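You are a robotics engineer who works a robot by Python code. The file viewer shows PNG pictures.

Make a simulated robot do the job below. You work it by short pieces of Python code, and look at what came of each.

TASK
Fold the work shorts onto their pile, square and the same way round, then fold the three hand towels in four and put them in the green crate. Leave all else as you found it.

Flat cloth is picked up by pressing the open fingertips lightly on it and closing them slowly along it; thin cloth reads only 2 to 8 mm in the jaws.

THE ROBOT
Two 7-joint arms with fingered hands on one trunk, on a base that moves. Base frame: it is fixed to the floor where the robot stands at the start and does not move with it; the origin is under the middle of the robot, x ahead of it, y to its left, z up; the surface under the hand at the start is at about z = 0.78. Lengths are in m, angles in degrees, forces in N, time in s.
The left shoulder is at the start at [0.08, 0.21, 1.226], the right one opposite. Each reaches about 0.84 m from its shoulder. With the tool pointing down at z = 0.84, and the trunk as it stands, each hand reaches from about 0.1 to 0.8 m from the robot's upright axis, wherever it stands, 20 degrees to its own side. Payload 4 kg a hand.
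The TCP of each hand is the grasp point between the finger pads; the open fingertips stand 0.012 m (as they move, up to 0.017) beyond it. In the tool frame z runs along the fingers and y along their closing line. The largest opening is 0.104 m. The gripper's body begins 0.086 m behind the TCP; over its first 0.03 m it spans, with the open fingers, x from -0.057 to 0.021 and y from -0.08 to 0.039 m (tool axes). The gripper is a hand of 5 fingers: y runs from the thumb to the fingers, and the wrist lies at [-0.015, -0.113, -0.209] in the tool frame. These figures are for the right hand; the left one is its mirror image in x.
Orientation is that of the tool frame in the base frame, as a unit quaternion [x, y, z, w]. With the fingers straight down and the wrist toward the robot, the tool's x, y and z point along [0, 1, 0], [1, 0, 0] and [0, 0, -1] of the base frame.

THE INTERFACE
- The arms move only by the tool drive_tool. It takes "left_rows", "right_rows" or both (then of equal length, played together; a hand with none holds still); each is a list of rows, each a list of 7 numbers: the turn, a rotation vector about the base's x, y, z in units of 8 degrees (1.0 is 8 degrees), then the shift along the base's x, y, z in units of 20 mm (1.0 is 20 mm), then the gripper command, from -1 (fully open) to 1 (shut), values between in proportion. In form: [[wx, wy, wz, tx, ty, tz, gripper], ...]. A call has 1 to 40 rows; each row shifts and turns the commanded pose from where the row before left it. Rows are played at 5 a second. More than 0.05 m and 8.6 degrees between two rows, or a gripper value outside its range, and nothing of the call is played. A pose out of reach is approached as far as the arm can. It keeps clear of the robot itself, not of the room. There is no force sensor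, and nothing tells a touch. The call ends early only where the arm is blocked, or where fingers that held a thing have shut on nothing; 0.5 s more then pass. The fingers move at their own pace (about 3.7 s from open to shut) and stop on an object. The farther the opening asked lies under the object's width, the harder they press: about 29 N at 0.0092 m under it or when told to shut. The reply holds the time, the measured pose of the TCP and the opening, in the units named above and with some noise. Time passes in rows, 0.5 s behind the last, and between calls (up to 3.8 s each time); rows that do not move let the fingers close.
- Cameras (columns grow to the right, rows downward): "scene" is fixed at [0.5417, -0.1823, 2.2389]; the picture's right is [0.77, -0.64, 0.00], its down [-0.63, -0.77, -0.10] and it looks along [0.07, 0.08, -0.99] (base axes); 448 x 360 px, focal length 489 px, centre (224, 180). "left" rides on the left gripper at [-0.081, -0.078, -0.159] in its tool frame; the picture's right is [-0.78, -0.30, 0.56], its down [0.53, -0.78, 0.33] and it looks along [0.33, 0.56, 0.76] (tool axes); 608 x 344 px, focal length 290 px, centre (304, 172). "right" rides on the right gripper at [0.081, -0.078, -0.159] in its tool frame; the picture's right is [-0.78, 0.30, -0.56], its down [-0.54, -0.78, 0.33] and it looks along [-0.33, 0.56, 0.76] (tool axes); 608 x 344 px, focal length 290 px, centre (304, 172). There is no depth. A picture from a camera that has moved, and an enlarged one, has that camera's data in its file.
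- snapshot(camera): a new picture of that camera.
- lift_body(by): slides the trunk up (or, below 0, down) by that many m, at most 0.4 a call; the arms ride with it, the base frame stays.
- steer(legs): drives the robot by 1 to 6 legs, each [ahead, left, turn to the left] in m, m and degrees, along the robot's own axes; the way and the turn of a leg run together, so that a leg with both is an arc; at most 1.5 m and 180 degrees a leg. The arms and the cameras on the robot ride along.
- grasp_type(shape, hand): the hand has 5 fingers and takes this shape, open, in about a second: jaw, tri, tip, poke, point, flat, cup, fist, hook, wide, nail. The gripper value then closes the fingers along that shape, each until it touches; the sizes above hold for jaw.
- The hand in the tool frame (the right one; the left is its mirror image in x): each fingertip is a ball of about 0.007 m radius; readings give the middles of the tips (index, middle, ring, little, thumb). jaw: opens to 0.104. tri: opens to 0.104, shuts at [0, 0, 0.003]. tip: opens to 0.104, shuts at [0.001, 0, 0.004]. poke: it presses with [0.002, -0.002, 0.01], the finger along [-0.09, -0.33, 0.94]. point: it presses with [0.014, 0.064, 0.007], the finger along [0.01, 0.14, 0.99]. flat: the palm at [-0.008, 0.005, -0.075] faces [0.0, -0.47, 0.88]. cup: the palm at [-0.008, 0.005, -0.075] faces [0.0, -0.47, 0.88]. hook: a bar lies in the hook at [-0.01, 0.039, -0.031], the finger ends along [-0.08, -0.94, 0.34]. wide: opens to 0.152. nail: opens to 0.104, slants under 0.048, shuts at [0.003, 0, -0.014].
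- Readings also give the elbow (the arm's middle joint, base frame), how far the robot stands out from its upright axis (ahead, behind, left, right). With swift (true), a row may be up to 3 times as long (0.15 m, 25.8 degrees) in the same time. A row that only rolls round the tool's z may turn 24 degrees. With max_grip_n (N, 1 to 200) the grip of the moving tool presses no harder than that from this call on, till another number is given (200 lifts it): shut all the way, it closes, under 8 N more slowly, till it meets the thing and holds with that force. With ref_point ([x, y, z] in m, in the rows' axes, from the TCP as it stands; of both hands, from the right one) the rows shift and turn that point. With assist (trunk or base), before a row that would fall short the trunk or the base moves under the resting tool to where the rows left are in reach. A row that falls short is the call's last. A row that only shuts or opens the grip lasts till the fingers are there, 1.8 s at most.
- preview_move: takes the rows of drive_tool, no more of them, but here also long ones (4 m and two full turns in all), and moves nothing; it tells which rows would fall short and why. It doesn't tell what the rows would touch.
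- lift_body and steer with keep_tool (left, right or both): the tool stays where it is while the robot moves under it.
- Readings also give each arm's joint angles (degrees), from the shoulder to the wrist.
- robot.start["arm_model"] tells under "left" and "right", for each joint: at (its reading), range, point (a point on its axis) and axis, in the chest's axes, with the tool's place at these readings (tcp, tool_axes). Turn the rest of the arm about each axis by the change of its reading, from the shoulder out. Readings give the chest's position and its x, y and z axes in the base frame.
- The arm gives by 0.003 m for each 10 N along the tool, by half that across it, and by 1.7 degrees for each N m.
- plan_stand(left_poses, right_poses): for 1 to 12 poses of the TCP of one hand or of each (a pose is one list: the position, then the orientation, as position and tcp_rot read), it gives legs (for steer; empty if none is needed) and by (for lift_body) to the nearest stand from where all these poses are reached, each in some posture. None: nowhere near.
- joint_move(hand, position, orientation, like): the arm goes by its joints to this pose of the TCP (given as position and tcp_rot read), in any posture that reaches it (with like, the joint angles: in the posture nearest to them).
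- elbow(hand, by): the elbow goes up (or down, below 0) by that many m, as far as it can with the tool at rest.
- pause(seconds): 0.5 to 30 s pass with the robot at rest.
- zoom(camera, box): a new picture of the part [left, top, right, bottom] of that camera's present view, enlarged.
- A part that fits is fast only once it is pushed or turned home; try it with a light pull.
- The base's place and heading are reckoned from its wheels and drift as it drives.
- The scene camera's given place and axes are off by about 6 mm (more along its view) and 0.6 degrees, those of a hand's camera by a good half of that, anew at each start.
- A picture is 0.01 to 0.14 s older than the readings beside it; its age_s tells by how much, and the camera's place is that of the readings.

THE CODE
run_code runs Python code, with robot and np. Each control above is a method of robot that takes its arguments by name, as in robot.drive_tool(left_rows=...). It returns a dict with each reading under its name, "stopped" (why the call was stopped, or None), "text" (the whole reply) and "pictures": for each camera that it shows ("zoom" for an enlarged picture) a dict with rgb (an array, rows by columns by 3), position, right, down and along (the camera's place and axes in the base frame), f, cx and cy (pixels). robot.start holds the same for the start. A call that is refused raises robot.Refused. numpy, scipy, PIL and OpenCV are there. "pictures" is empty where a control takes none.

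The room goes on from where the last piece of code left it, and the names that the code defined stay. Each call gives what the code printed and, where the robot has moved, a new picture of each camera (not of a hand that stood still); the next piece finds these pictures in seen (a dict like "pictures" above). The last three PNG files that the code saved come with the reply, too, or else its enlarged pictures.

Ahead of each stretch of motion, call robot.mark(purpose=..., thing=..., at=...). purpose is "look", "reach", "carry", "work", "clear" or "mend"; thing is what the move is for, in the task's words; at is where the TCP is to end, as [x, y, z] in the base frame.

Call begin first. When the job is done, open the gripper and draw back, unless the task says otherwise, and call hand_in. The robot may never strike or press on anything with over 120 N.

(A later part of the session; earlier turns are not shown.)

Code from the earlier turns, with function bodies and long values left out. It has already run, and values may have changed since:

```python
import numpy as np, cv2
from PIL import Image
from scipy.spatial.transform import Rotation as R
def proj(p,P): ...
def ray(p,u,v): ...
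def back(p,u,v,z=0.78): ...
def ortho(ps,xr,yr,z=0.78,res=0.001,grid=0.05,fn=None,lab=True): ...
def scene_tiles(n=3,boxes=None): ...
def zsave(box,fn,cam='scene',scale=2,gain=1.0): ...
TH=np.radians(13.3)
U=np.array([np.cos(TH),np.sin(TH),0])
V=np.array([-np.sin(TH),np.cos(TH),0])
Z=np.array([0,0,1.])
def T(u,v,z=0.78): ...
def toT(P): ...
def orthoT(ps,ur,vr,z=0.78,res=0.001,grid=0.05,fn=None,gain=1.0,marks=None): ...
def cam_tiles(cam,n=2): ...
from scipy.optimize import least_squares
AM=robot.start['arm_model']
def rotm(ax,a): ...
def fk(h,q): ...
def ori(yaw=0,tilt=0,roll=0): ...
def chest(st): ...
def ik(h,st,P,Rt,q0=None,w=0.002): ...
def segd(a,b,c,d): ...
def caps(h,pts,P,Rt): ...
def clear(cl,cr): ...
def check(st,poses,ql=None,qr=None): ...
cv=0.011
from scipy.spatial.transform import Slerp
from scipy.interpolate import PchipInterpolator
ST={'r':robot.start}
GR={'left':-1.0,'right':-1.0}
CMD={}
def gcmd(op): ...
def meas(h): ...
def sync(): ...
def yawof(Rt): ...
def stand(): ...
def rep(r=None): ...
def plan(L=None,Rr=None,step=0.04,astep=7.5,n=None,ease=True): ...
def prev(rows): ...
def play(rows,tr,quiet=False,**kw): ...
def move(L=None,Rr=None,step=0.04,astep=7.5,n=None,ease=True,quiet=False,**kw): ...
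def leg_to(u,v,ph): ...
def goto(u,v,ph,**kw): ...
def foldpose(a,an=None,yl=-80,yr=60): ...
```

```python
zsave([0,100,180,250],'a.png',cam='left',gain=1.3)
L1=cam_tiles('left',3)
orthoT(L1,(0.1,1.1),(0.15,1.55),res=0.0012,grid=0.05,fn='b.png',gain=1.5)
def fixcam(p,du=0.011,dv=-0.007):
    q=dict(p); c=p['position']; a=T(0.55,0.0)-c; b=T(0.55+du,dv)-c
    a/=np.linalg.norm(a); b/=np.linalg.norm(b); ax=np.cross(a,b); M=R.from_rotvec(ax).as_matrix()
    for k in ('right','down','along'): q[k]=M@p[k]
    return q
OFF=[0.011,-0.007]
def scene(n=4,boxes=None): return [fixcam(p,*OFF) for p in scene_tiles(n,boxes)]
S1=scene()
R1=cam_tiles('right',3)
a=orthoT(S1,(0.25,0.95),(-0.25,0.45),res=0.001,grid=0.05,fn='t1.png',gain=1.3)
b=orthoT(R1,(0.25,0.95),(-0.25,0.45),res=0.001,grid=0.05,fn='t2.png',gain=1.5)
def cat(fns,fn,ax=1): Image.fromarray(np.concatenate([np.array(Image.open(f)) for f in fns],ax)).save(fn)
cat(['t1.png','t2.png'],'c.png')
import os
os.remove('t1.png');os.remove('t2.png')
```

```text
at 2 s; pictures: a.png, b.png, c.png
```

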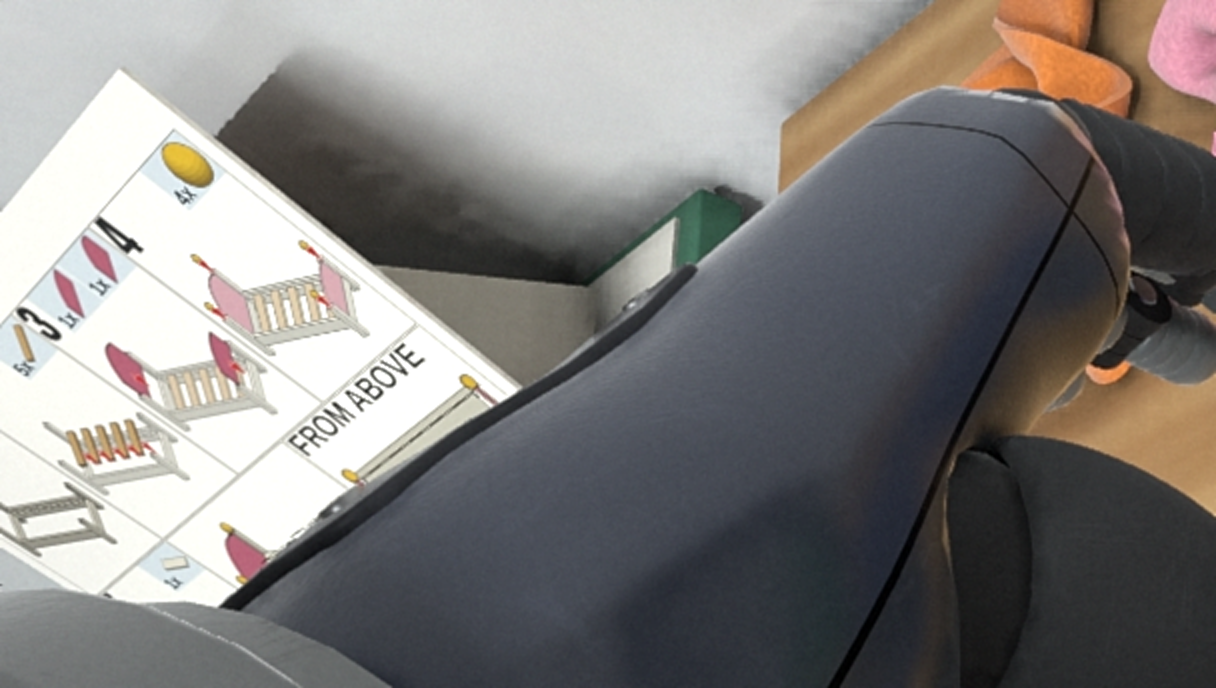

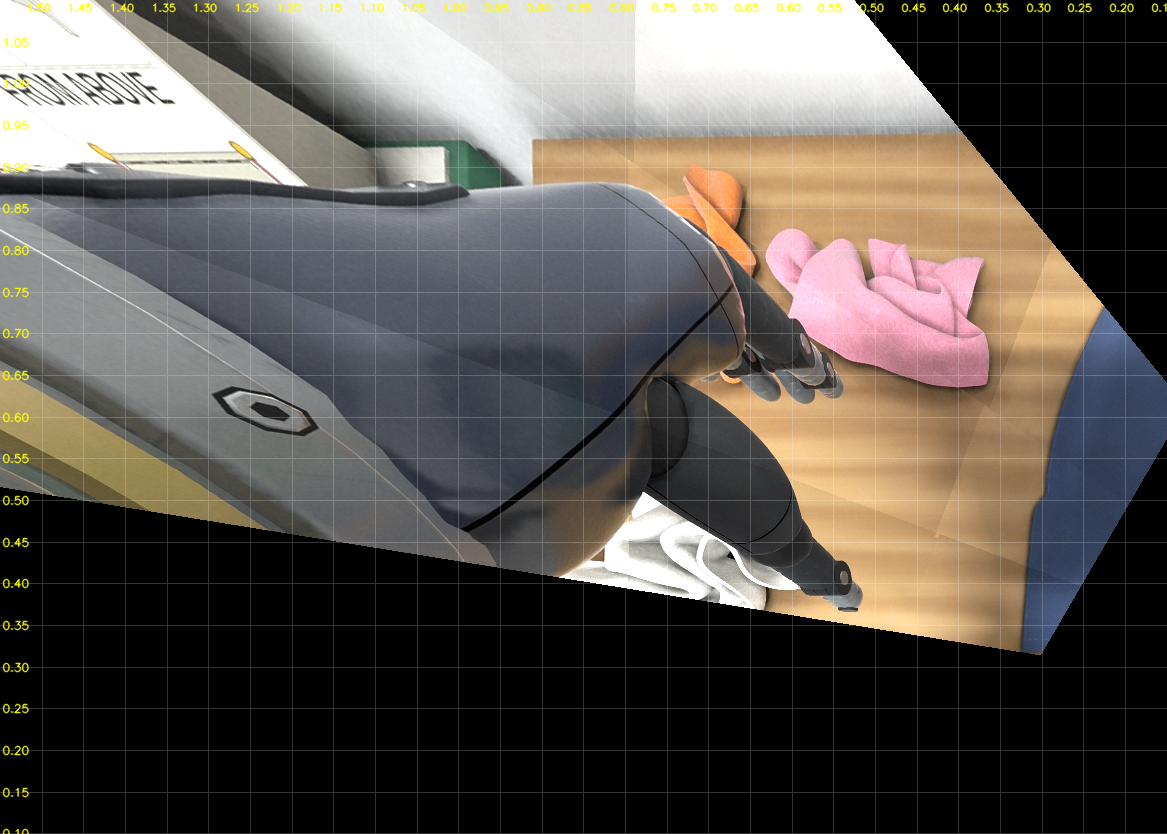

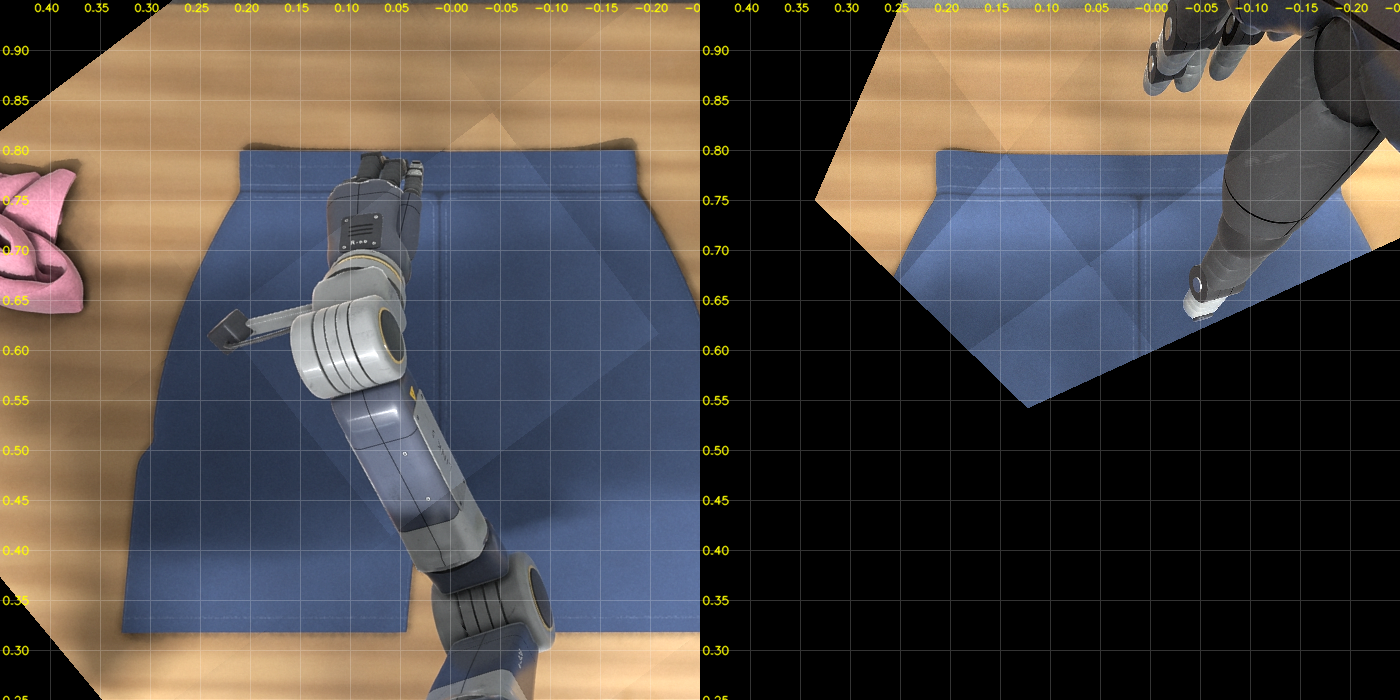

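```python
g40=gcmd(0.042)
GL=T(0.347,0.294,0.825); GRr=T(0.763,0.180,0.825)
rows,tr=plan(L=[(T(0.37,0.33,0.89),ori(-55),g40*0.6),(GL,ori(-80),g40)],Rr=[(T(0.745,0.14,0.875),ori(52),g40*0.6),(GRr,ori(68),g40)])
prev(rows)
```

```text
preview 14 rows: left hand would fall short: row 7, 8, 9, 10, 11, 12, 13, 14 (row 7: joint 1, 6 at its end (1 is at the shoulder); short by 0.018 m and 7.0 degrees; another posture of the arm reaches the last pose; with assist the robot looks for a place from which the rows are in reach)
left fingertips at the last pose, as now bent (base frame): [[0.287, 0.31, 0.823], [0.303, 0.315, 0.822], [0.319, 0.321, 0.826], [0.331, 0.33, 0.845], [0.246, 0.419, 0.823]]
right fingertips at the last pose, as now bent (base frame): [[0.703, 0.408, 0.822], [0.72, 0.407, 0.821], [0.737, 0.404, 0.825], [0.752, 0.4, 0.844], [0.691, 0.292, 0.823]]
at 2 s; pictures: scene
```

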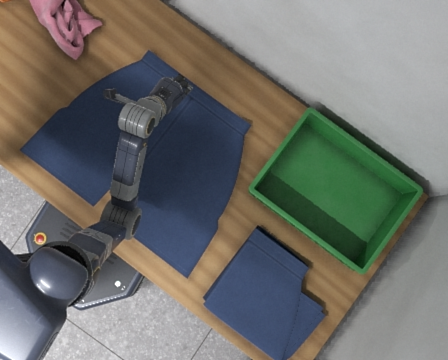

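```python
def pv(L=None,Rr=None,**kw):
    rows,tr=plan(L,Rr,**kw); N=len(next(iter(rows.values())))
    r=robot.preview_move(**{h+'_rows':v[:40].tolist() for h,v in rows.items()})
    print(N,'rows:',' | '.join(l for l in r['text'].split('\n') if 'fingertips' not in l)); return r
r=pv(L=[(T(0.40,0.35,0.87),ori(-30,10),g40*0.6),(GL,ori(-80),g40)]); print(r.keys())
for yl in (-80,-65):
  for tl in (0,20,35):
    print(yl,tl)
    r=pv(L=[(T(0.40,0.35,0.88),ori(-35,15),g40*0.6),(GL,ori(yl),g40),(T(0.35,0.24,0.915),ori(yl,tl/2)),(T(0.35,0.16,1.0),ori(yl,tl))])
st=stand()
for q0 in ([0,30,-50,110,50,-110,-60],[40,40,-70,110,60,-110,-50],[60,40,-90,110,60,-110,-50]):
    q,e,a,p=ik('left',st,GL,ori(-80),np.array(q0,float)); print(np.round(q),e,a,toT(p[3]))
```

```text
14 rows: every row is in reach
dict_keys(['stopped', 'text', 'every row is in reach', 'left fingertips at the last pose, as now bent (base frame)', 'pictures'])
-80 0
20 rows: left hand would fall short: row 18, 19, 20 (row 18: joint 1 at its end (1 is at the shoulder); short by 0.015 m and 0.0 degrees; another posture of the arm reaches the last pose; with assist the robot looks for a place from which the rows are in reach)
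-80 20
20 rows: every row is in reach
-80 35
20 rows: every row is in reach
-65 0
19 rows: left hand would fall short: row 18, 19 (row 18: joint 1 at its end (1 is at the shoulder); short by 0.027 m and 0.0 degrees; another posture of the arm reaches the last pose; with assist the robot looks for a place from which the rows are in reach)
-65 20
19 rows: left hand would fall short: row 18, 19 (row 18: the arm would meet the robot's body; short by 0.013 m and 1.0 degrees; the last pose is in reach with the trunk moved by 0.05 m; with assist the robot looks for a place from which the rows are in reach)
-65 35
19 rows: every row is in reach
[  27.  -13.   -3.  118.   37. -115.  -99.] 9.825756349548342e-06 0.00296312520379711 [0.10019889 0.25713475 0.93901785]
[ 107.   49. -124.  118.   74.  -70.  -69.] 1.5711188416013825e-05 0.006575790212323561 [0.0603753  0.51342483 1.03953251]
[ 107.   49. -124.  118.   74.  -70.  -69.] 1.3379783003830427e-05 0.005908170618561766 [0.06037291 0.51343078 1.03954053]
at 2 s; pictures: scene
```

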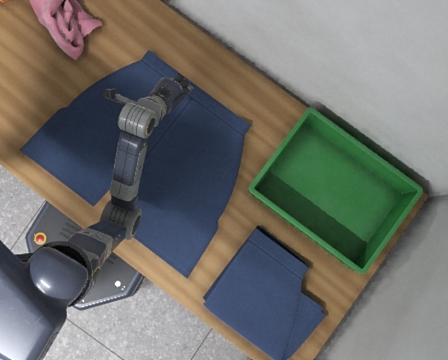

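```python
def rel(P,Rt,st_from,st_to):
    c1,R1_=chest(st_from); c2,R2_=chest(st_to); M=R2_@R1_.T
    return c2+M@(P-c1), M@Rt
st1=stand(); st2=(0.11,-0.28,24,st1[3])
def w2(P,Rt): return rel(P,Rt,st2,st1)+(None,)
Lw=[(T(0.40,0.35,0.88),ori(-35,15),g40*0.6),(GL,ori(-80),g40),(T(0.35,0.24,0.915),ori(-80,15)),(T(0.35,0.16,1.0),ori(-85,28))]
Rw=[(T(0.745,0.14,0.875),ori(52),g40*0.6),(GRr,ori(68),g40),(T(0.765,0.135,0.865),ori(62)),(T(0.765,0.095,0.91),ori(58))]
for w in (Lw[-1],Rw[-1]): 
    P,Q=rel(w[0],w[1],st1,st2); print(toT(P),yawof(Q))
Lw+=[w2(T(0.35,-0.22,0.91),ori(-75,5)),w2(T(0.35,-0.255,0.80),ori(-78,-15))]
Rw+=[w2(T(0.765,-0.115,0.86),ori(80,5)),w2(T(0.765,-0.135,0.80),ori(85,8))]
r=pv(Lw,Rw)
```

```text
[ 0.30674013 -0.14774096  1.        ] (np.float64(-68.60000000000001), array([ 0.17, -0.44, -0.88]))
[ 0.72320763 -0.09292466  0.91      ] (np.float64(74.4), array([ 0.,  0., -1.]))
26 rows: every row is in reach
at 2 s; pictures: scene
```

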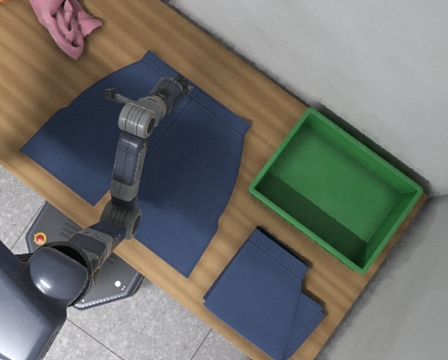

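```python
st2=(0.15,-0.28,24,st1[3])
Lw=Lw[:4]+[w2(T(0.35,-0.22,0.91),ori(-75,5)),w2(T(0.35,-0.255,0.80),ori(-78,-15))]
Rw=Rw[:4]+[w2(T(0.765,-0.115,0.86),ori(80,5)),w2(T(0.765,-0.135,0.80),ori(85,8))]
r=pv(Lw,Rw)
robot.mark(purpose='reach',thing='work shorts',at=T(0.763,0.18,0.795).tolist())
r=move(Lw[:2],Rw[:2])
print(r['left_fingertips'],r['right_fingertips'])
```

```text
26 rows: every row is in reach
t=6.2 stopped=None stand=[0.124 0.089 7.6   1.226]
  left T [0.3459 0.2934 0.8258] err [-1.1 -0.6  0.8] yaw -80 z [-0.   -0.01 -1.  ] open 0.0422 q [11, -14, 10, 118, 41, -113, -96] elb [0.09 0.27 0.94]
  right T [0.7627 0.1793 0.8247] err [-0.3 -0.7 -0.3] yaw 68 z [-0.  0. -1.] open 0.0425 q [-10, 55, -6, 31, 35, -62, -56] elb [ 0.45 -0.04  1.04]
[[-0.0062, 0.0278, 0.0039], [0.0116, 0.0282, 0.0039], [0.0272, 0.0291, -0.0001], [0.043, 0.0311, -0.0116], [0.0, -0.0286, 0.0031]] [[0.006, 0.0287, 0.004], [-0.0113, 0.0283, 0.0044], [-0.0271, 0.0288, -0.0004], [-0.0434, 0.0314, -0.0118], [0.0005, -0.0286, 0.0034]]
at 6 s; pictures: scene, right, left
```

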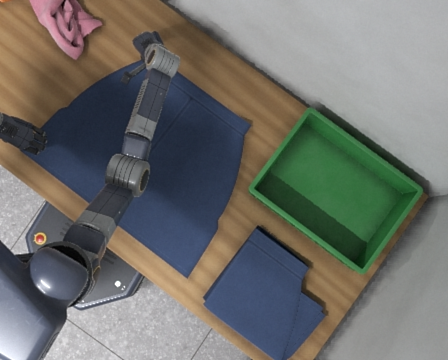

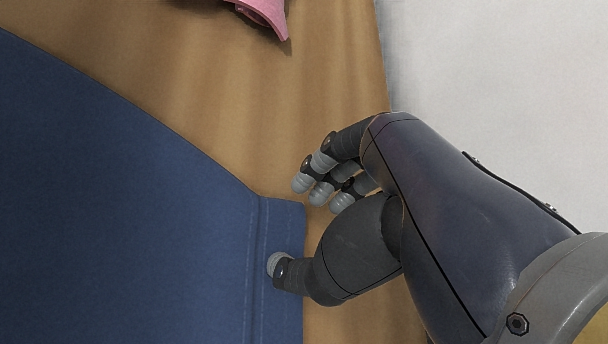

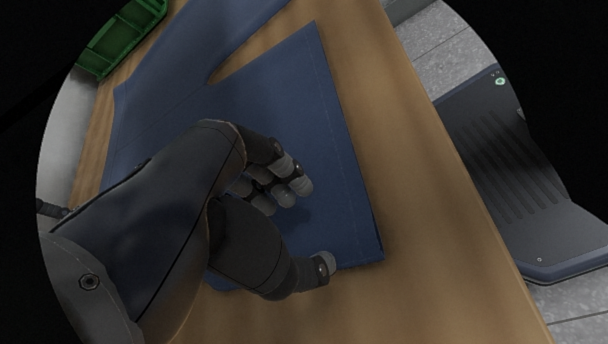

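```python
def tips(h):
    P,Rt=meas(h); return toT(np.array([P+Rt@np.array(t) for t in ST['r'][h+'_fingertips']]))
def snap(cam): return robot.snapshot(camera=cam)['pictures'][cam]
def rm(*f):
    for x in f: os.remove(x)
def handmaps(fn='a.png',half=0.1,z=0.783,res=0.0004,hs=('left','right'),gain=1.6,n=2):
    fs=[]
    for h in hs:
        c=toT(meas(h)[0]); ps=cam_tiles(h,n)
        orthoT(ps,(c[0]-half,c[0]+half),(c[1]-half,c[1]+half),z=z,res=res,grid=0.02,fn='t_%s.png'%h,gain=gain,marks=list(tips(h)))
        im=Image.open('t_%s.png'%h).resize((int(round(2*half/res)),)*2); im.save('t_%s.png'%h); fs.append('t_%s.png'%h)
    cat(fs,fn); rm(*fs)
handmaps()
print(tips('left'),tips('right'))
```

```text
[[0.34459527 0.26492391 0.82207193]
 [0.36219345 0.26762592 0.82201765]
 [0.37772084 0.2694767  0.82597301]
 [0.39365281 0.27032361 0.8374336 ]
 [0.34089209 0.32154638 0.8225435 ]] [[0.76793244 0.20810102 0.82071512]
 [0.78380533 0.20121323 0.82024625]
 [0.79864765 0.19571792 0.82498304]
 [0.81476944 0.19197146 0.83631714]
 [0.75144163 0.15295033 0.82131083]]
at 6 s; pictures: a.png
```

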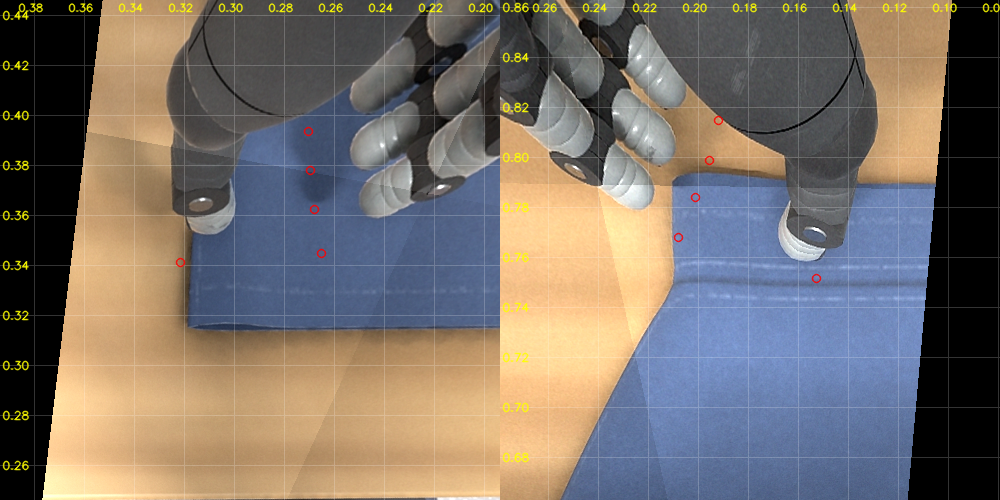

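```python
r=move([(T(0.346,0.287,0.792),ori(-80))],[(T(0.761,0.177,0.792),ori(68))],step=0.012)
print(tips('left'),tips('right'))
```

```text
t=7.7 stopped=None stand=[0.124 0.089 7.6   1.226]
  left T [0.3455 0.286  0.7934] err [-0.5 -1.   1.4] yaw -80 z [ 0. -0. -1.] open 0.0422 q [10, -17, 9, 114, 40, -105, -99] elb [0.07 0.27 0.94]
  right T [0.7605 0.1767 0.7943] err [-0.5 -0.3  2.3] yaw 68 z [-0.  0. -1.] open 0.0428 q [-10, 55, -5, 25, 36, -57, -60] elb [ 0.45 -0.04  1.04]
[[0.34410102 0.25812554 0.78935354]
 [0.36128508 0.26085817 0.79011552]
 [0.37730557 0.26207301 0.79367615]
 [0.39316714 0.26287609 0.8052371 ]
 [0.34020774 0.31522098 0.79011747]] [[0.76579259 0.20553167 0.79036572]
 [0.78166659 0.19864441 0.78992782]
 [0.79649694 0.19314287 0.79469478]
 [0.81259018 0.18938163 0.8060645 ]
 [0.7493002  0.15038035 0.79084846]]
at 8 s; pictures: scene, right, left
```

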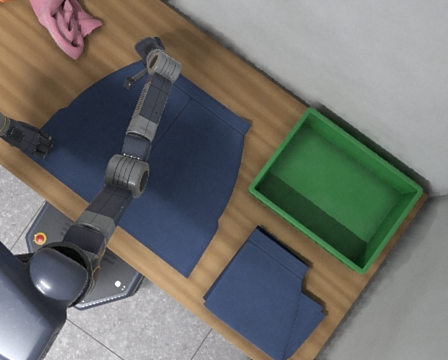

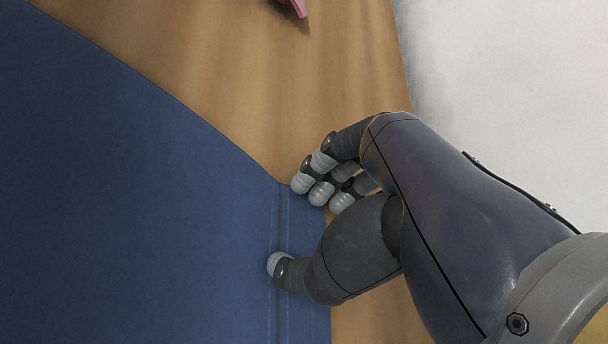

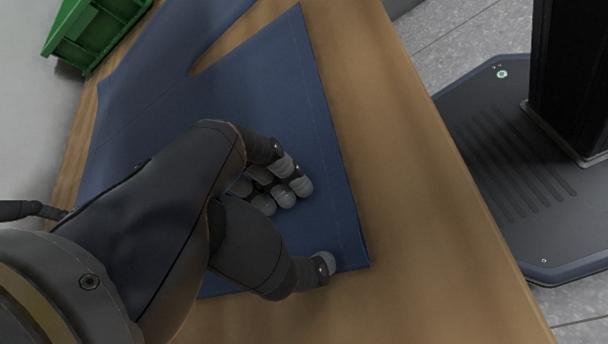

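```python
def tipviews(fn='a.png',hs=('left','right'),gain=1.6,box=(224,140,404,310),size=(630,595)):
    ims=[]
    for h in hs:
        b=list(box) if h=='left' else [608-box[2],box[1],608-box[0],box[3]]
        p=robot.zoom(camera=h,box=b)['pictures']['zoom']
        ims.append(cv2.resize(np.clip(p['rgb']*float(gain),0,255).astype(np.uint8),size,interpolation=cv2.INTER_CUBIC))
    Image.fromarray(np.concatenate(ims,1)).save(fn)
tipviews()
```

```text
at 8 s; pictures: a.png
```

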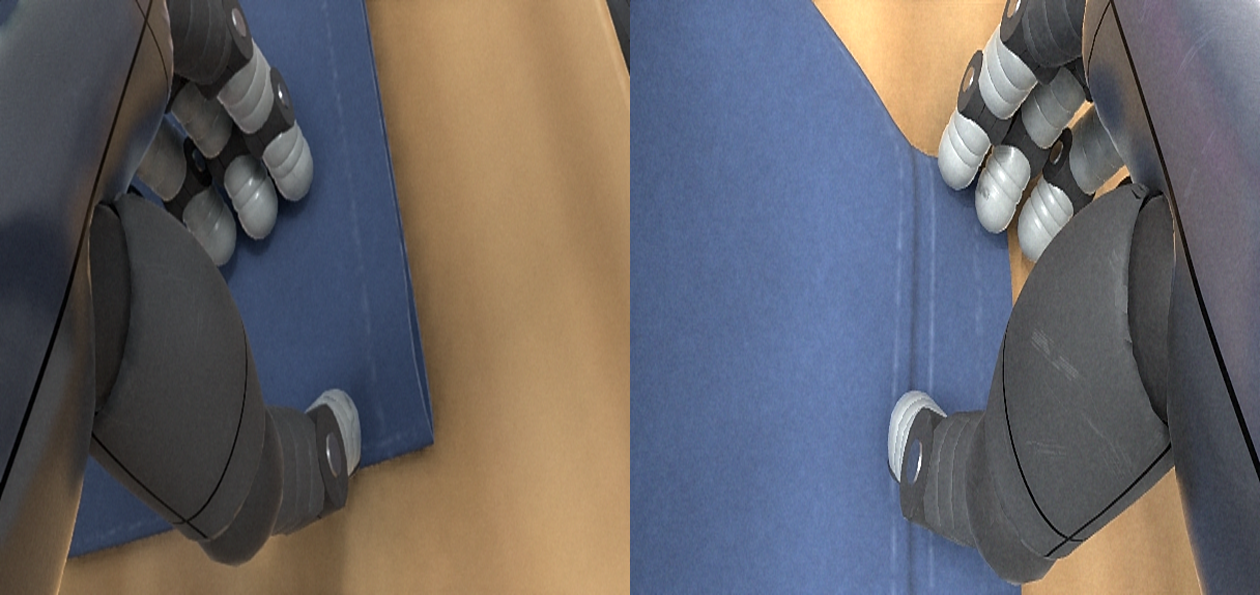

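```python
def pinch(hs,shift=None,dz=-0.0015,rate=0.004,hold=3,**kw):
    """close slowly along the cloth; shift: TCP travel along tool y (m) per hand"""
    shift=shift or {}
    ops={h:(1-GR[h])/2*0.104 for h in hs}
    n=int(np.ceil((max(ops.values())-0.012)/rate))
    rows={};tr={}
    for h in hs:
        P,Q=CMD[h]; y=Q[:,1].copy(); y[2]=0; y/=np.linalg.norm(y)
        sh=shift.get(h,0.0); pts=[P+Z*dz]; gs=[GR[h]]
        for i in range(1,n+1):
            op=ops[h]+(0.0125-ops[h])*i/n
            pts.append(P+Z*dz+y*sh*(ops[h]-op)/ops[h]); gs.append(gcmd(op))
        for i in range(1,hold+2):
            pts.append(P+Z*dz+y*sh*min(1,(ops[h]-0.0125+0.0125*i/2)/ops[h])); gs.append(1.0)
        pts=np.array(pts); dp=np.diff(np.vstack([P,pts]),axis=0)
        rows[h]=np.c_[np.zeros((len(pts),3)),dp/0.02,gs]; tr[h]=(pts,[Q]*len(pts),np.array(gs))
    return play(rows,tr,**kw)
robot.mark(purpose='work',thing='work shorts',at=T(0.755,0.163,0.791).tolist())
r=pinch(['left','right'],shift={'left':0.015,'right':-0.015})
tipviews()
```

```text
t=10.8 stopped=None stand=[0.124 0.089 7.6   1.226]
  left T [0.3478 0.2708 0.7928] err [-0.8 -1.4  2.3] yaw -80 z [ 0. -0. -1.] open 0.0071 q [9, -17, 6, 114, 39, -103, -96] elb [0.07 0.27 0.95]
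  right T [0.7556 0.1633 0.7948] err [0.3 0.3 4.3] yaw 68 z [-0.    0.01 -1.  ] open 0.0 q [-9, 52, -5, 30, 36, -60, -60] elb [ 0.44 -0.05  1.02]
at 11 s; pictures: scene, right, left, a.png
```

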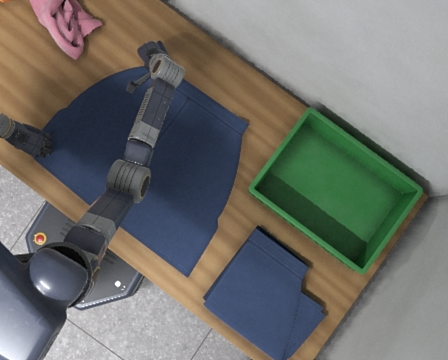

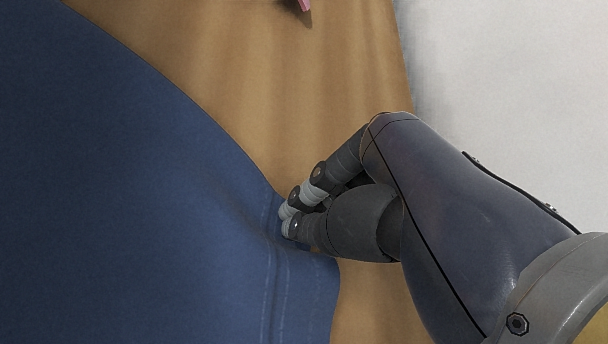

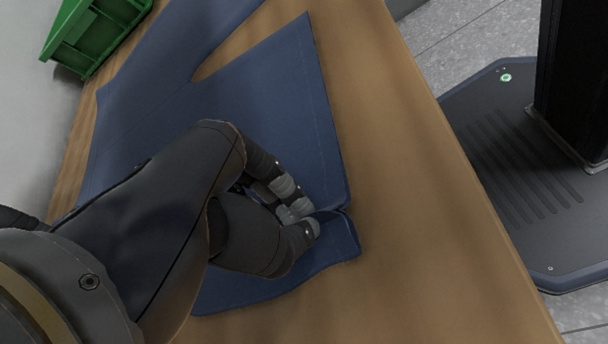

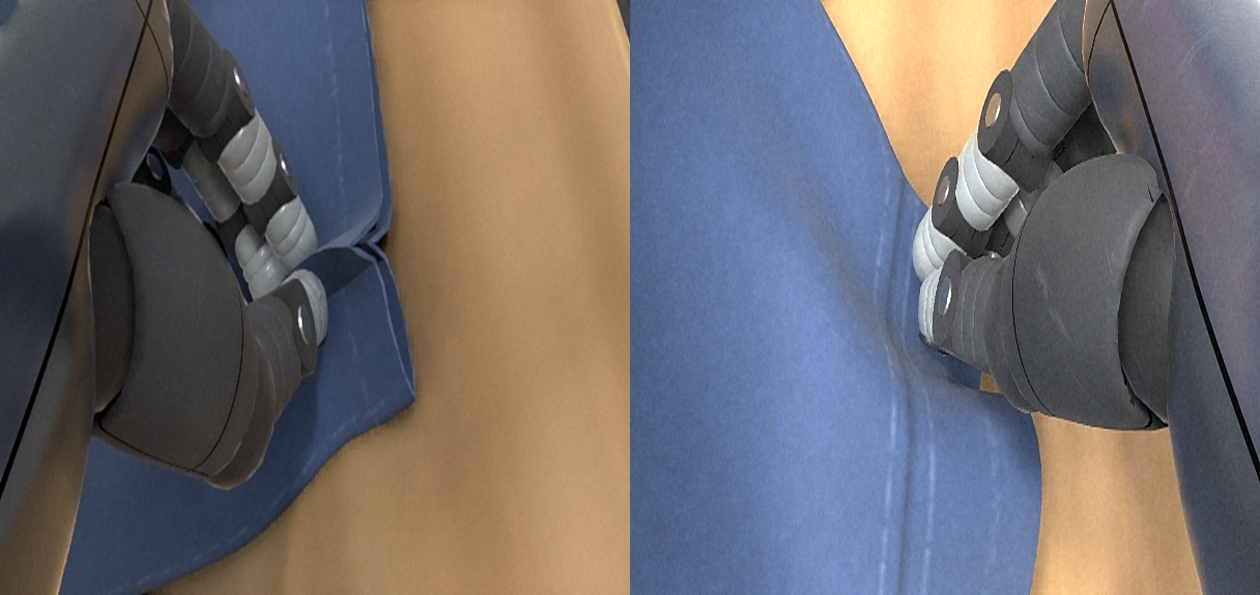

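```python
S=scene()
orthoT(S,(0.25,0.95),(-0.4,0.5),res=0.001,grid=0.05,fn='a.png',gain=1.3)
handmaps('b.png',half=0.15,res=0.0004,hs=('right',))
print(tips('right'))
```

```text
[[0.75297816 0.1711524  0.79014949]
 [0.766672   0.16288791 0.78949613]
 [0.78242148 0.15353497 0.79463583]
 [0.79673157 0.1488275  0.80650516]
 [0.75440427 0.1608535  0.79058426]]
at 12 s; pictures: a.png, b.png
```

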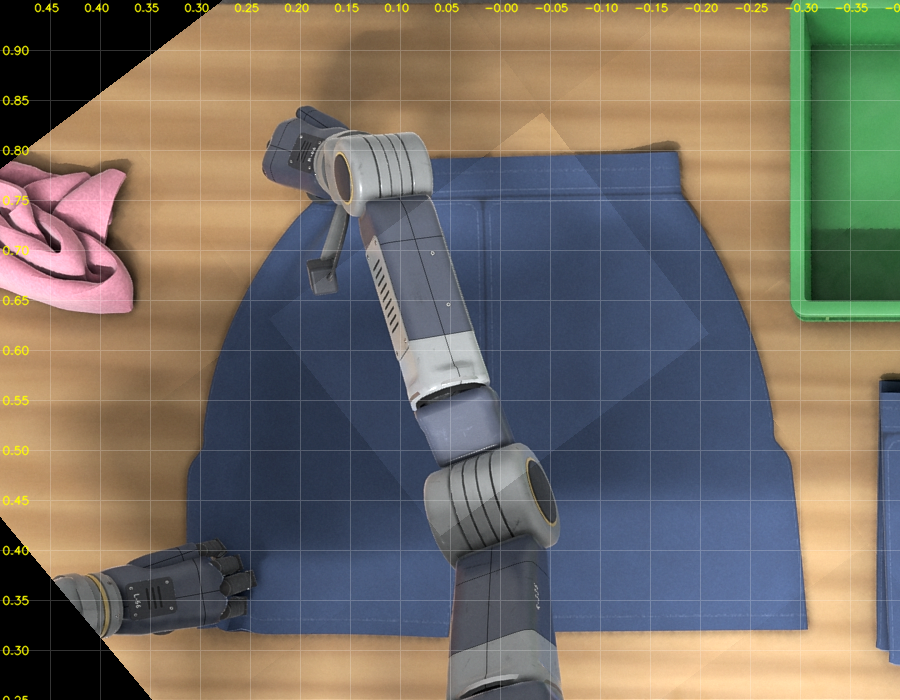

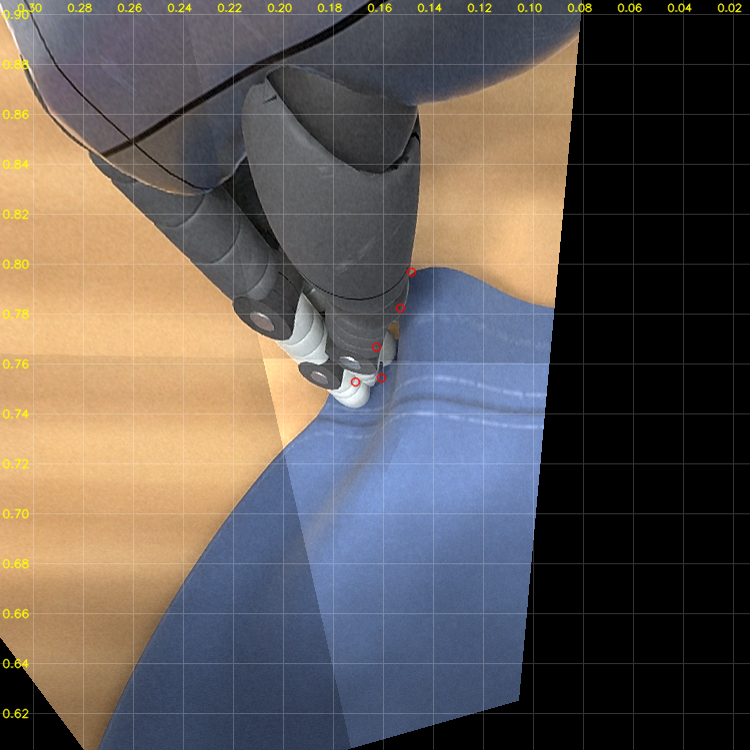

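```python
robot.mark(purpose='mend',thing='work shorts',at=T(0.748,0.165,0.815).tolist())
g55=gcmd(0.056)
r=move(Rr=[(T(0.753,0.164,0.812),ori(70,1),gcmd(0.02)),(T(0.748,0.165,0.816),ori(72,2),g55)],n=10)
handmaps('b.png',half=0.12,res=0.0004,hs=('right',))
print(tips('right'))
```

```text
t=14.2 stopped=None stand=[0.124 0.089 7.6   1.226]
  left T [0.3491 0.2704 0.7938] err [ 0.5 -1.9  3.3] yaw -80 z [ 0. -0. -1.] open 0.0027 q [9, -17, 6, 114, 39, -103, -96] elb [0.07 0.27 0.95]
  right T [0.7476 0.1643 0.8165] err [-0.4 -0.7  0.5] yaw 72 z [ 0.01  0.04 -1.  ] open 0.0541 q [-8, 50, -5, 36, 38, -65, -62] elb [ 0.44 -0.05  1.02]
[[0.75278337 0.19955068 0.81407876]
 [0.76923518 0.19452519 0.81392984]
 [0.78556876 0.18877184 0.8173567 ]
 [0.79950639 0.18558145 0.82926063]
 [0.73680955 0.13033813 0.81171667]]
at 14 s; pictures: scene, right, left, b.png
```

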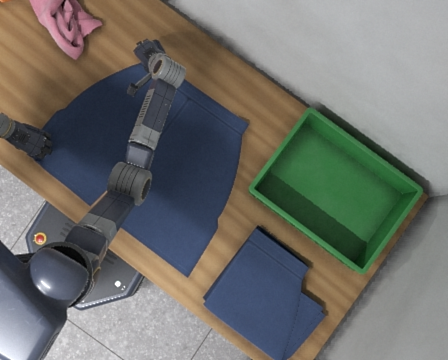

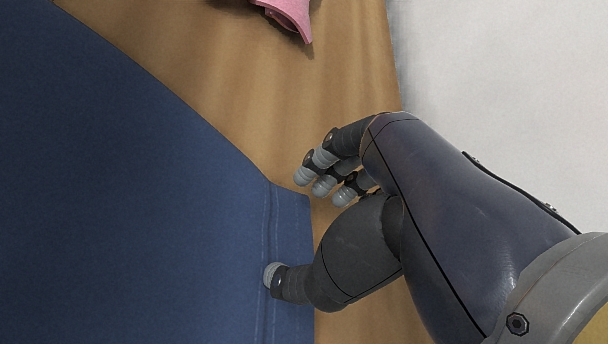

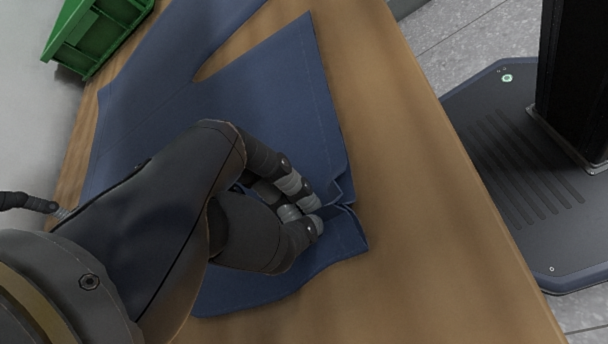

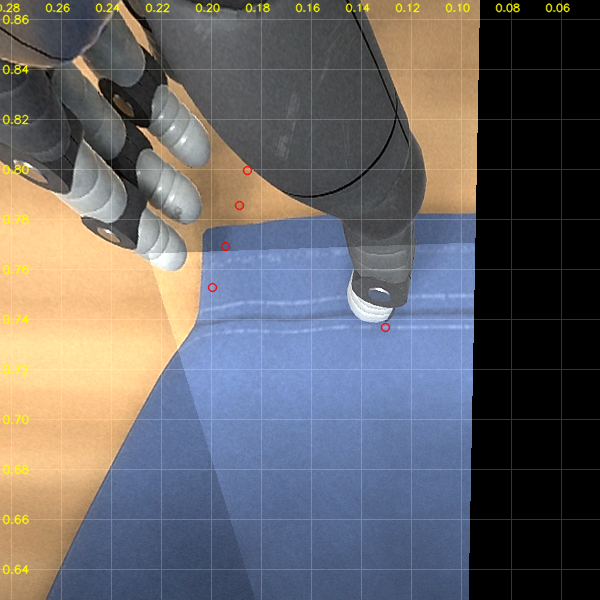

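```python
r=move(Rr=[(T(0.733,0.166,0.790),ori(72,1.2),g55)],step=0.012)
print(tips('right'))
r=pinch(['right'],shift={'right':-0.008},dz=-0.001)
tipviews()
```

```text
t=15.6 stopped=None stand=[0.124 0.089 7.6   1.226]
  left T [0.3489 0.2704 0.7938] err [ 0.3 -1.8  3.3] yaw -80 z [ 0.01 -0.   -1.  ] open 0.0027 q [9, -17, 6, 114, 39, -103, -96] elb [0.07 0.27 0.95]
  right T [0.7335 0.1651 0.7938] err [ 0.5 -0.9  3.8] yaw 72 z [ 0.01  0.02 -1.  ] open 0.0547 q [-9, 47, -5, 38, 37, -63, -62] elb [ 0.43 -0.05  1.01]
[[0.73885234 0.20024822 0.79093741]
 [0.75529384 0.19518747 0.79086168]
 [0.77161358 0.18944431 0.79437058]
 [0.78572318 0.18790565 0.80585803]
 [0.72434934 0.13114802 0.78945581]]
t=21.8 stopped=None stand=[0.124 0.089 7.6   1.226]
  left T [0.3488 0.2704 0.7938] err [ 0.2 -1.8  3.3] yaw -80 z [ 0.01 -0.   -1.  ] open 0.0027 q [9, -17, 6, 114, 39, -103, -96] elb [0.07 0.27 0.95]
  right T [0.7313 0.1587 0.793 ] err [0.8 0.3 4. ] yaw 72 z [ 0.01  0.03 -1.  ] open 0.0088 q [-8, 46, -5, 40, 37, -64, -62] elb [ 0.42 -0.06  1.  ]
at 22 s; pictures: scene, right, a.png
```

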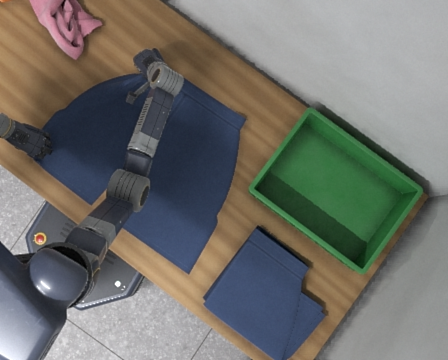

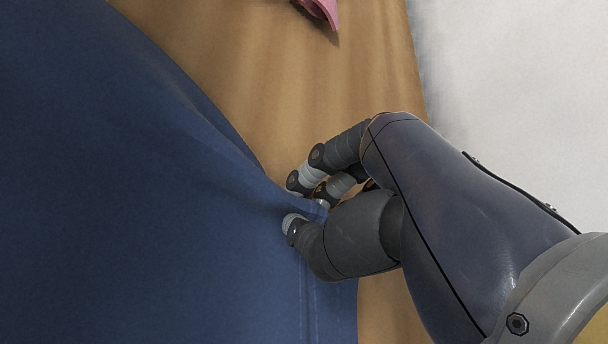

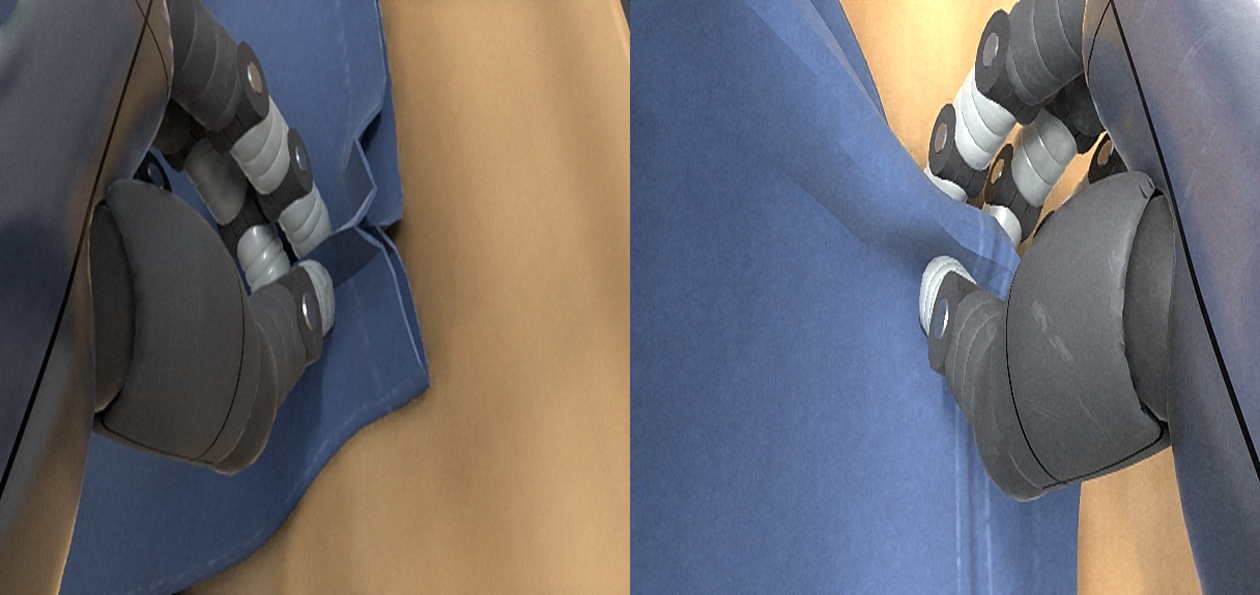

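```python
S=scene()
orthoT(S,(0.25,0.9),(-0.4,0.5),res=0.0008,grid=0.05,fn='a.png',gain=1.3)
```

```text
at 22 s; pictures: a.png
```

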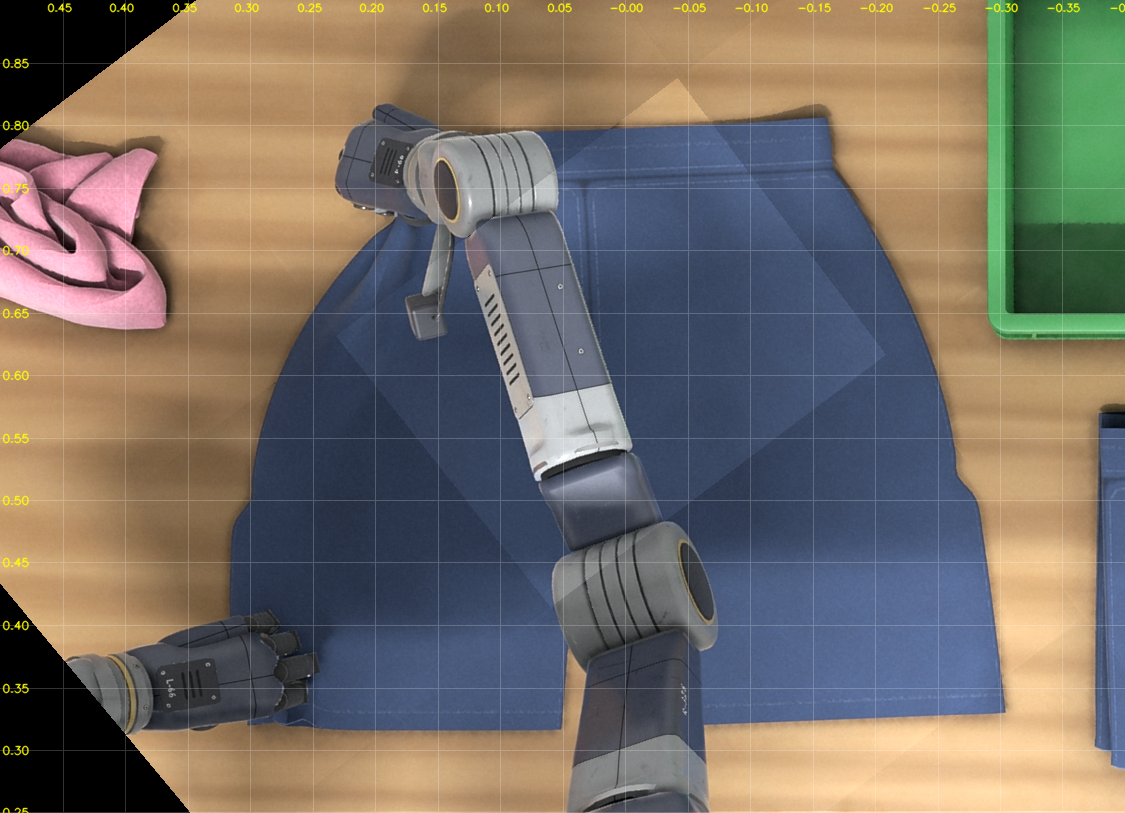

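```python
C0=np.array([0.755,0.033]); ca=np.radians(2.3)
def cl(al,ac,h): return T(C0[0]+al*np.cos(ca)-ac*np.sin(ca),C0[1]+al*np.sin(ca)+ac*np.cos(ca),0.793+h)
aL,aR=-0.396,-0.019
def caps2(h,pts,P,Rt):
    sx=1 if h=='right' else -1
    cam=P+Rt@np.array([0.081*sx,-0.078,-0.159]); return segd(cam,cam,pts[3],pts[5])
def ride(PL0,PR0,PL1,PR1,st):
    a0,b0,a1,b1=[toT(x)[:2] for x in (PL0,PR0,PL1,PR1)]
    d=np.arctan2(*(b1-a1)[::-1])-np.arctan2(*(b0-a0)[::-1]); M=np.array([[np.cos(d),-np.sin(d)],[np.sin(d),np.cos(d)]])
    p=(a1+b1)/2+M@(np.array(st[:2])-(a0+b0)/2); return (p[0],p[1],st[2]+np.degrees(d),st[3])
st1=stand()
for (n0,hn,f0,hf,n1,f1) in [(0.11,0.215,0.055,0.10,-0.12,-0.06),(0.125,0.21,0.07,0.092,-0.125,-0.075)]:
    Lw=[(cl(aL,0.243,0.05),ori(-80,5)),(cl(aL,0.195,0.145),ori(-82,18)),(cl(aL,n0,hn),ori(-85,28))]
    Rw=[(cl(aR,0.122,0.03),ori(72,0)),(cl(aR,0.098,0.068),ori(70,-4)),(cl(aR,f0,hf),ori(66,-6))]
    st2=ride(Lw[-1][0],Rw[-1][0],cl(aL,n1,hn),cl(aR,f1,hf),st1); print(np.round(st2,3))
    L2=[(cl(aL,-0.205,0.13),ori(-70,8)),(cl(aL,-0.25,0.015),ori(-75,-15))]
    R2=[(cl(aR,-0.105,0.06),ori(90,5)),(cl(aR,-0.125,0.015),ori(100,12))]
    q=ST['r']; ql,qr=check(st1,[(a[0],a[1],b[0],b[1]) for a,b in zip(Lw,Rw)],np.array(q['left_joint angles']),np.array(q['right_joint angles']))
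    check(st2,[(a[0],a[1],b[0],b[1]) for a,b in zip(L2,R2)],ql,qr)
    r=pv(Lw+[w2(*a) for a in L2],Rw+[w2(*a) for a in R2],step=0.03)
```

```text
[ 0.155 -0.208 24.943  1.226]
L [  11.  -15.    7.  120.   46. -111.  -90.] 0.000 0 elb [0.08 0.27 0.94] | R [ -8.  47.  -6.  44.  35. -70. -58.] 0.000 0 elb [ 0.43 -0.06  1.01] clr 0.260
L [ -15.  -10.   30.  129.   68. -115.  -69.] 0.000 0 elb [0.11 0.31 0.93] | R [ -6.  48.  -7.  50.  31. -78. -52.] 0.000 0 elb [ 0.44 -0.06  1.01] clr 0.207
L [ -23.   -3.   21.  133.   72. -106.  -52.] 0.000 0 elb [0.14 0.31 0.93] | R [ -2.  48.  -7.  58.  29. -85. -48.] 0.000 0 elb [ 0.44 -0.08  1.01] clr 0.129
L [-44.  -2.   1. 126.  34. -92. -40.] 0.000 0 elb [0.11 0.02 0.93] | R [  5.  40.  -1.  59.  40. -83. -68.] 0.000 0 elb [ 0.48 -0.31  0.98] clr 0.086
L [-55.   8. -10. 100.  14. -90. -32.] 0.000 0 elb [0.16 0.01 0.93] | R [  9.  41.   1.  45.  48. -84. -90.] 0.000 0 elb [ 0.49 -0.32  0.99] clr 0.062
20 rows: every row is in reach
[ 0.157 -0.222 23.455  1.226]
L [  11.  -15.    7.  120.   46. -111.  -90.] 0.000 0 elb [0.08 0.27 0.94] | R [ -8.  47.  -6.  44.  35. -70. -58.] 0.000 0 elb [ 0.43 -0.06  1.01] clr 0.260
L [ -15.  -10.   30.  129.   68. -115.  -69.] 0.000 0 elb [0.11 0.31 0.93] | R [ -6.  48.  -7.  50.  31. -78. -52.] 0.000 0 elb [ 0.44 -0.06  1.01] clr 0.207
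L [ -21.   -4.   23.  133.   74. -108.  -54.] 0.000 0 elb [0.14 0.31 0.93] | R [ -3.  48.  -7.  56.  28. -83. -48.] 0.000 0 elb [ 0.44 -0.07  1.01] clr 0.138
L [-41.  -4.   3. 128.  36. -93. -42.] 0.000 0 elb [0.11 0.01 0.93] | R [  2.  42.  -2.  56.  40. -81. -67.] 0.000 0 elb [ 0.48 -0.32  0.99] clr 0.097
L [-53.   5.  -9. 103.  14. -90. -34.] 0.000 0 elb [0.15 0.   0.93] | R [  6.  43.   1.  42.  49. -82. -89.] 0.000 0 elb [ 0.49 -0.33  0.99] clr 0.074
19 rows: every row is in reach
at 22 s; pictures: scene
```

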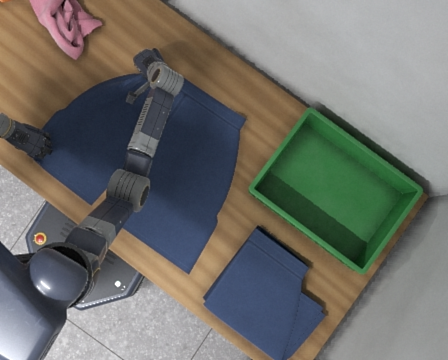

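```python
n0,hn,f0,hf,n1,f1=(0.11,0.215,0.055,0.10,-0.12,-0.06)
Lw=[(cl(aL,0.243,0.05),ori(-80,5)),(cl(aL,0.195,0.145),ori(-82,18)),(cl(aL,n0,hn),ori(-85,28))]
Rw=[(cl(aR,0.122,0.03),ori(72,0)),(cl(aR,0.098,0.068),ori(70,-4)),(cl(aR,f0,hf),ori(66,-6))]
robot.mark(purpose='work',thing='work shorts',at=cl(aR,-0.125,0.01).tolist())
r=move(Lw,Rw,step=0.025)
```

```text
t=25.0 stopped=None stand=[0.124 0.089 7.6   1.226]
  left T [0.3548 0.1255 1.0083] err [-0.1 -1.5  0.3] yaw -85 z [ 0.04 -0.47 -0.88] open 0.0024 q [-23, -3, 20, 134, 72, -106, -52] elb [0.14 0.31 0.93]
  right T [0.7333 0.0859 0.8937] err [-0.5 -1.3  0.7] yaw 66 z [-0.05 -0.09 -0.99] open 0.001 q [-1, 48, -7, 58, 29, -86, -48] elb [ 0.44 -0.08  1.01]
at 25 s; pictures: scene, right, left
```

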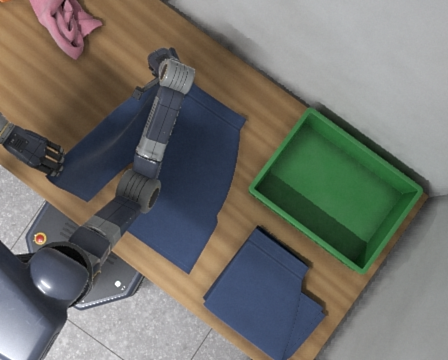

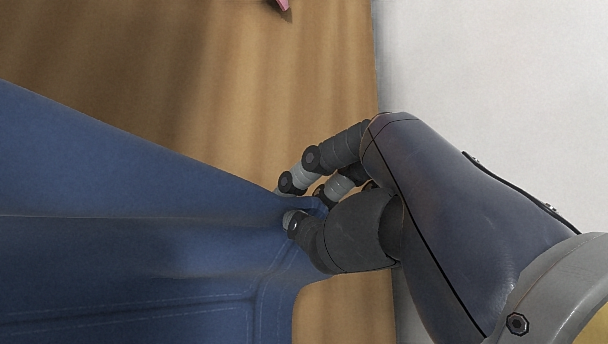

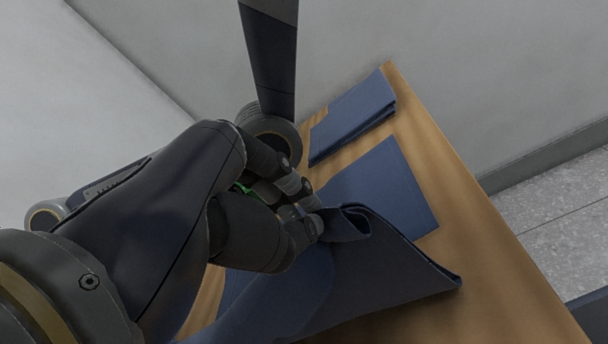

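```python
zsave([10,40,210,220],'a.png',gain=1.6)
zsave([260,140,500,344],'b.png',cam='left',gain=2.2)
```

```text
at 26 s; pictures: a.png, b.png
```

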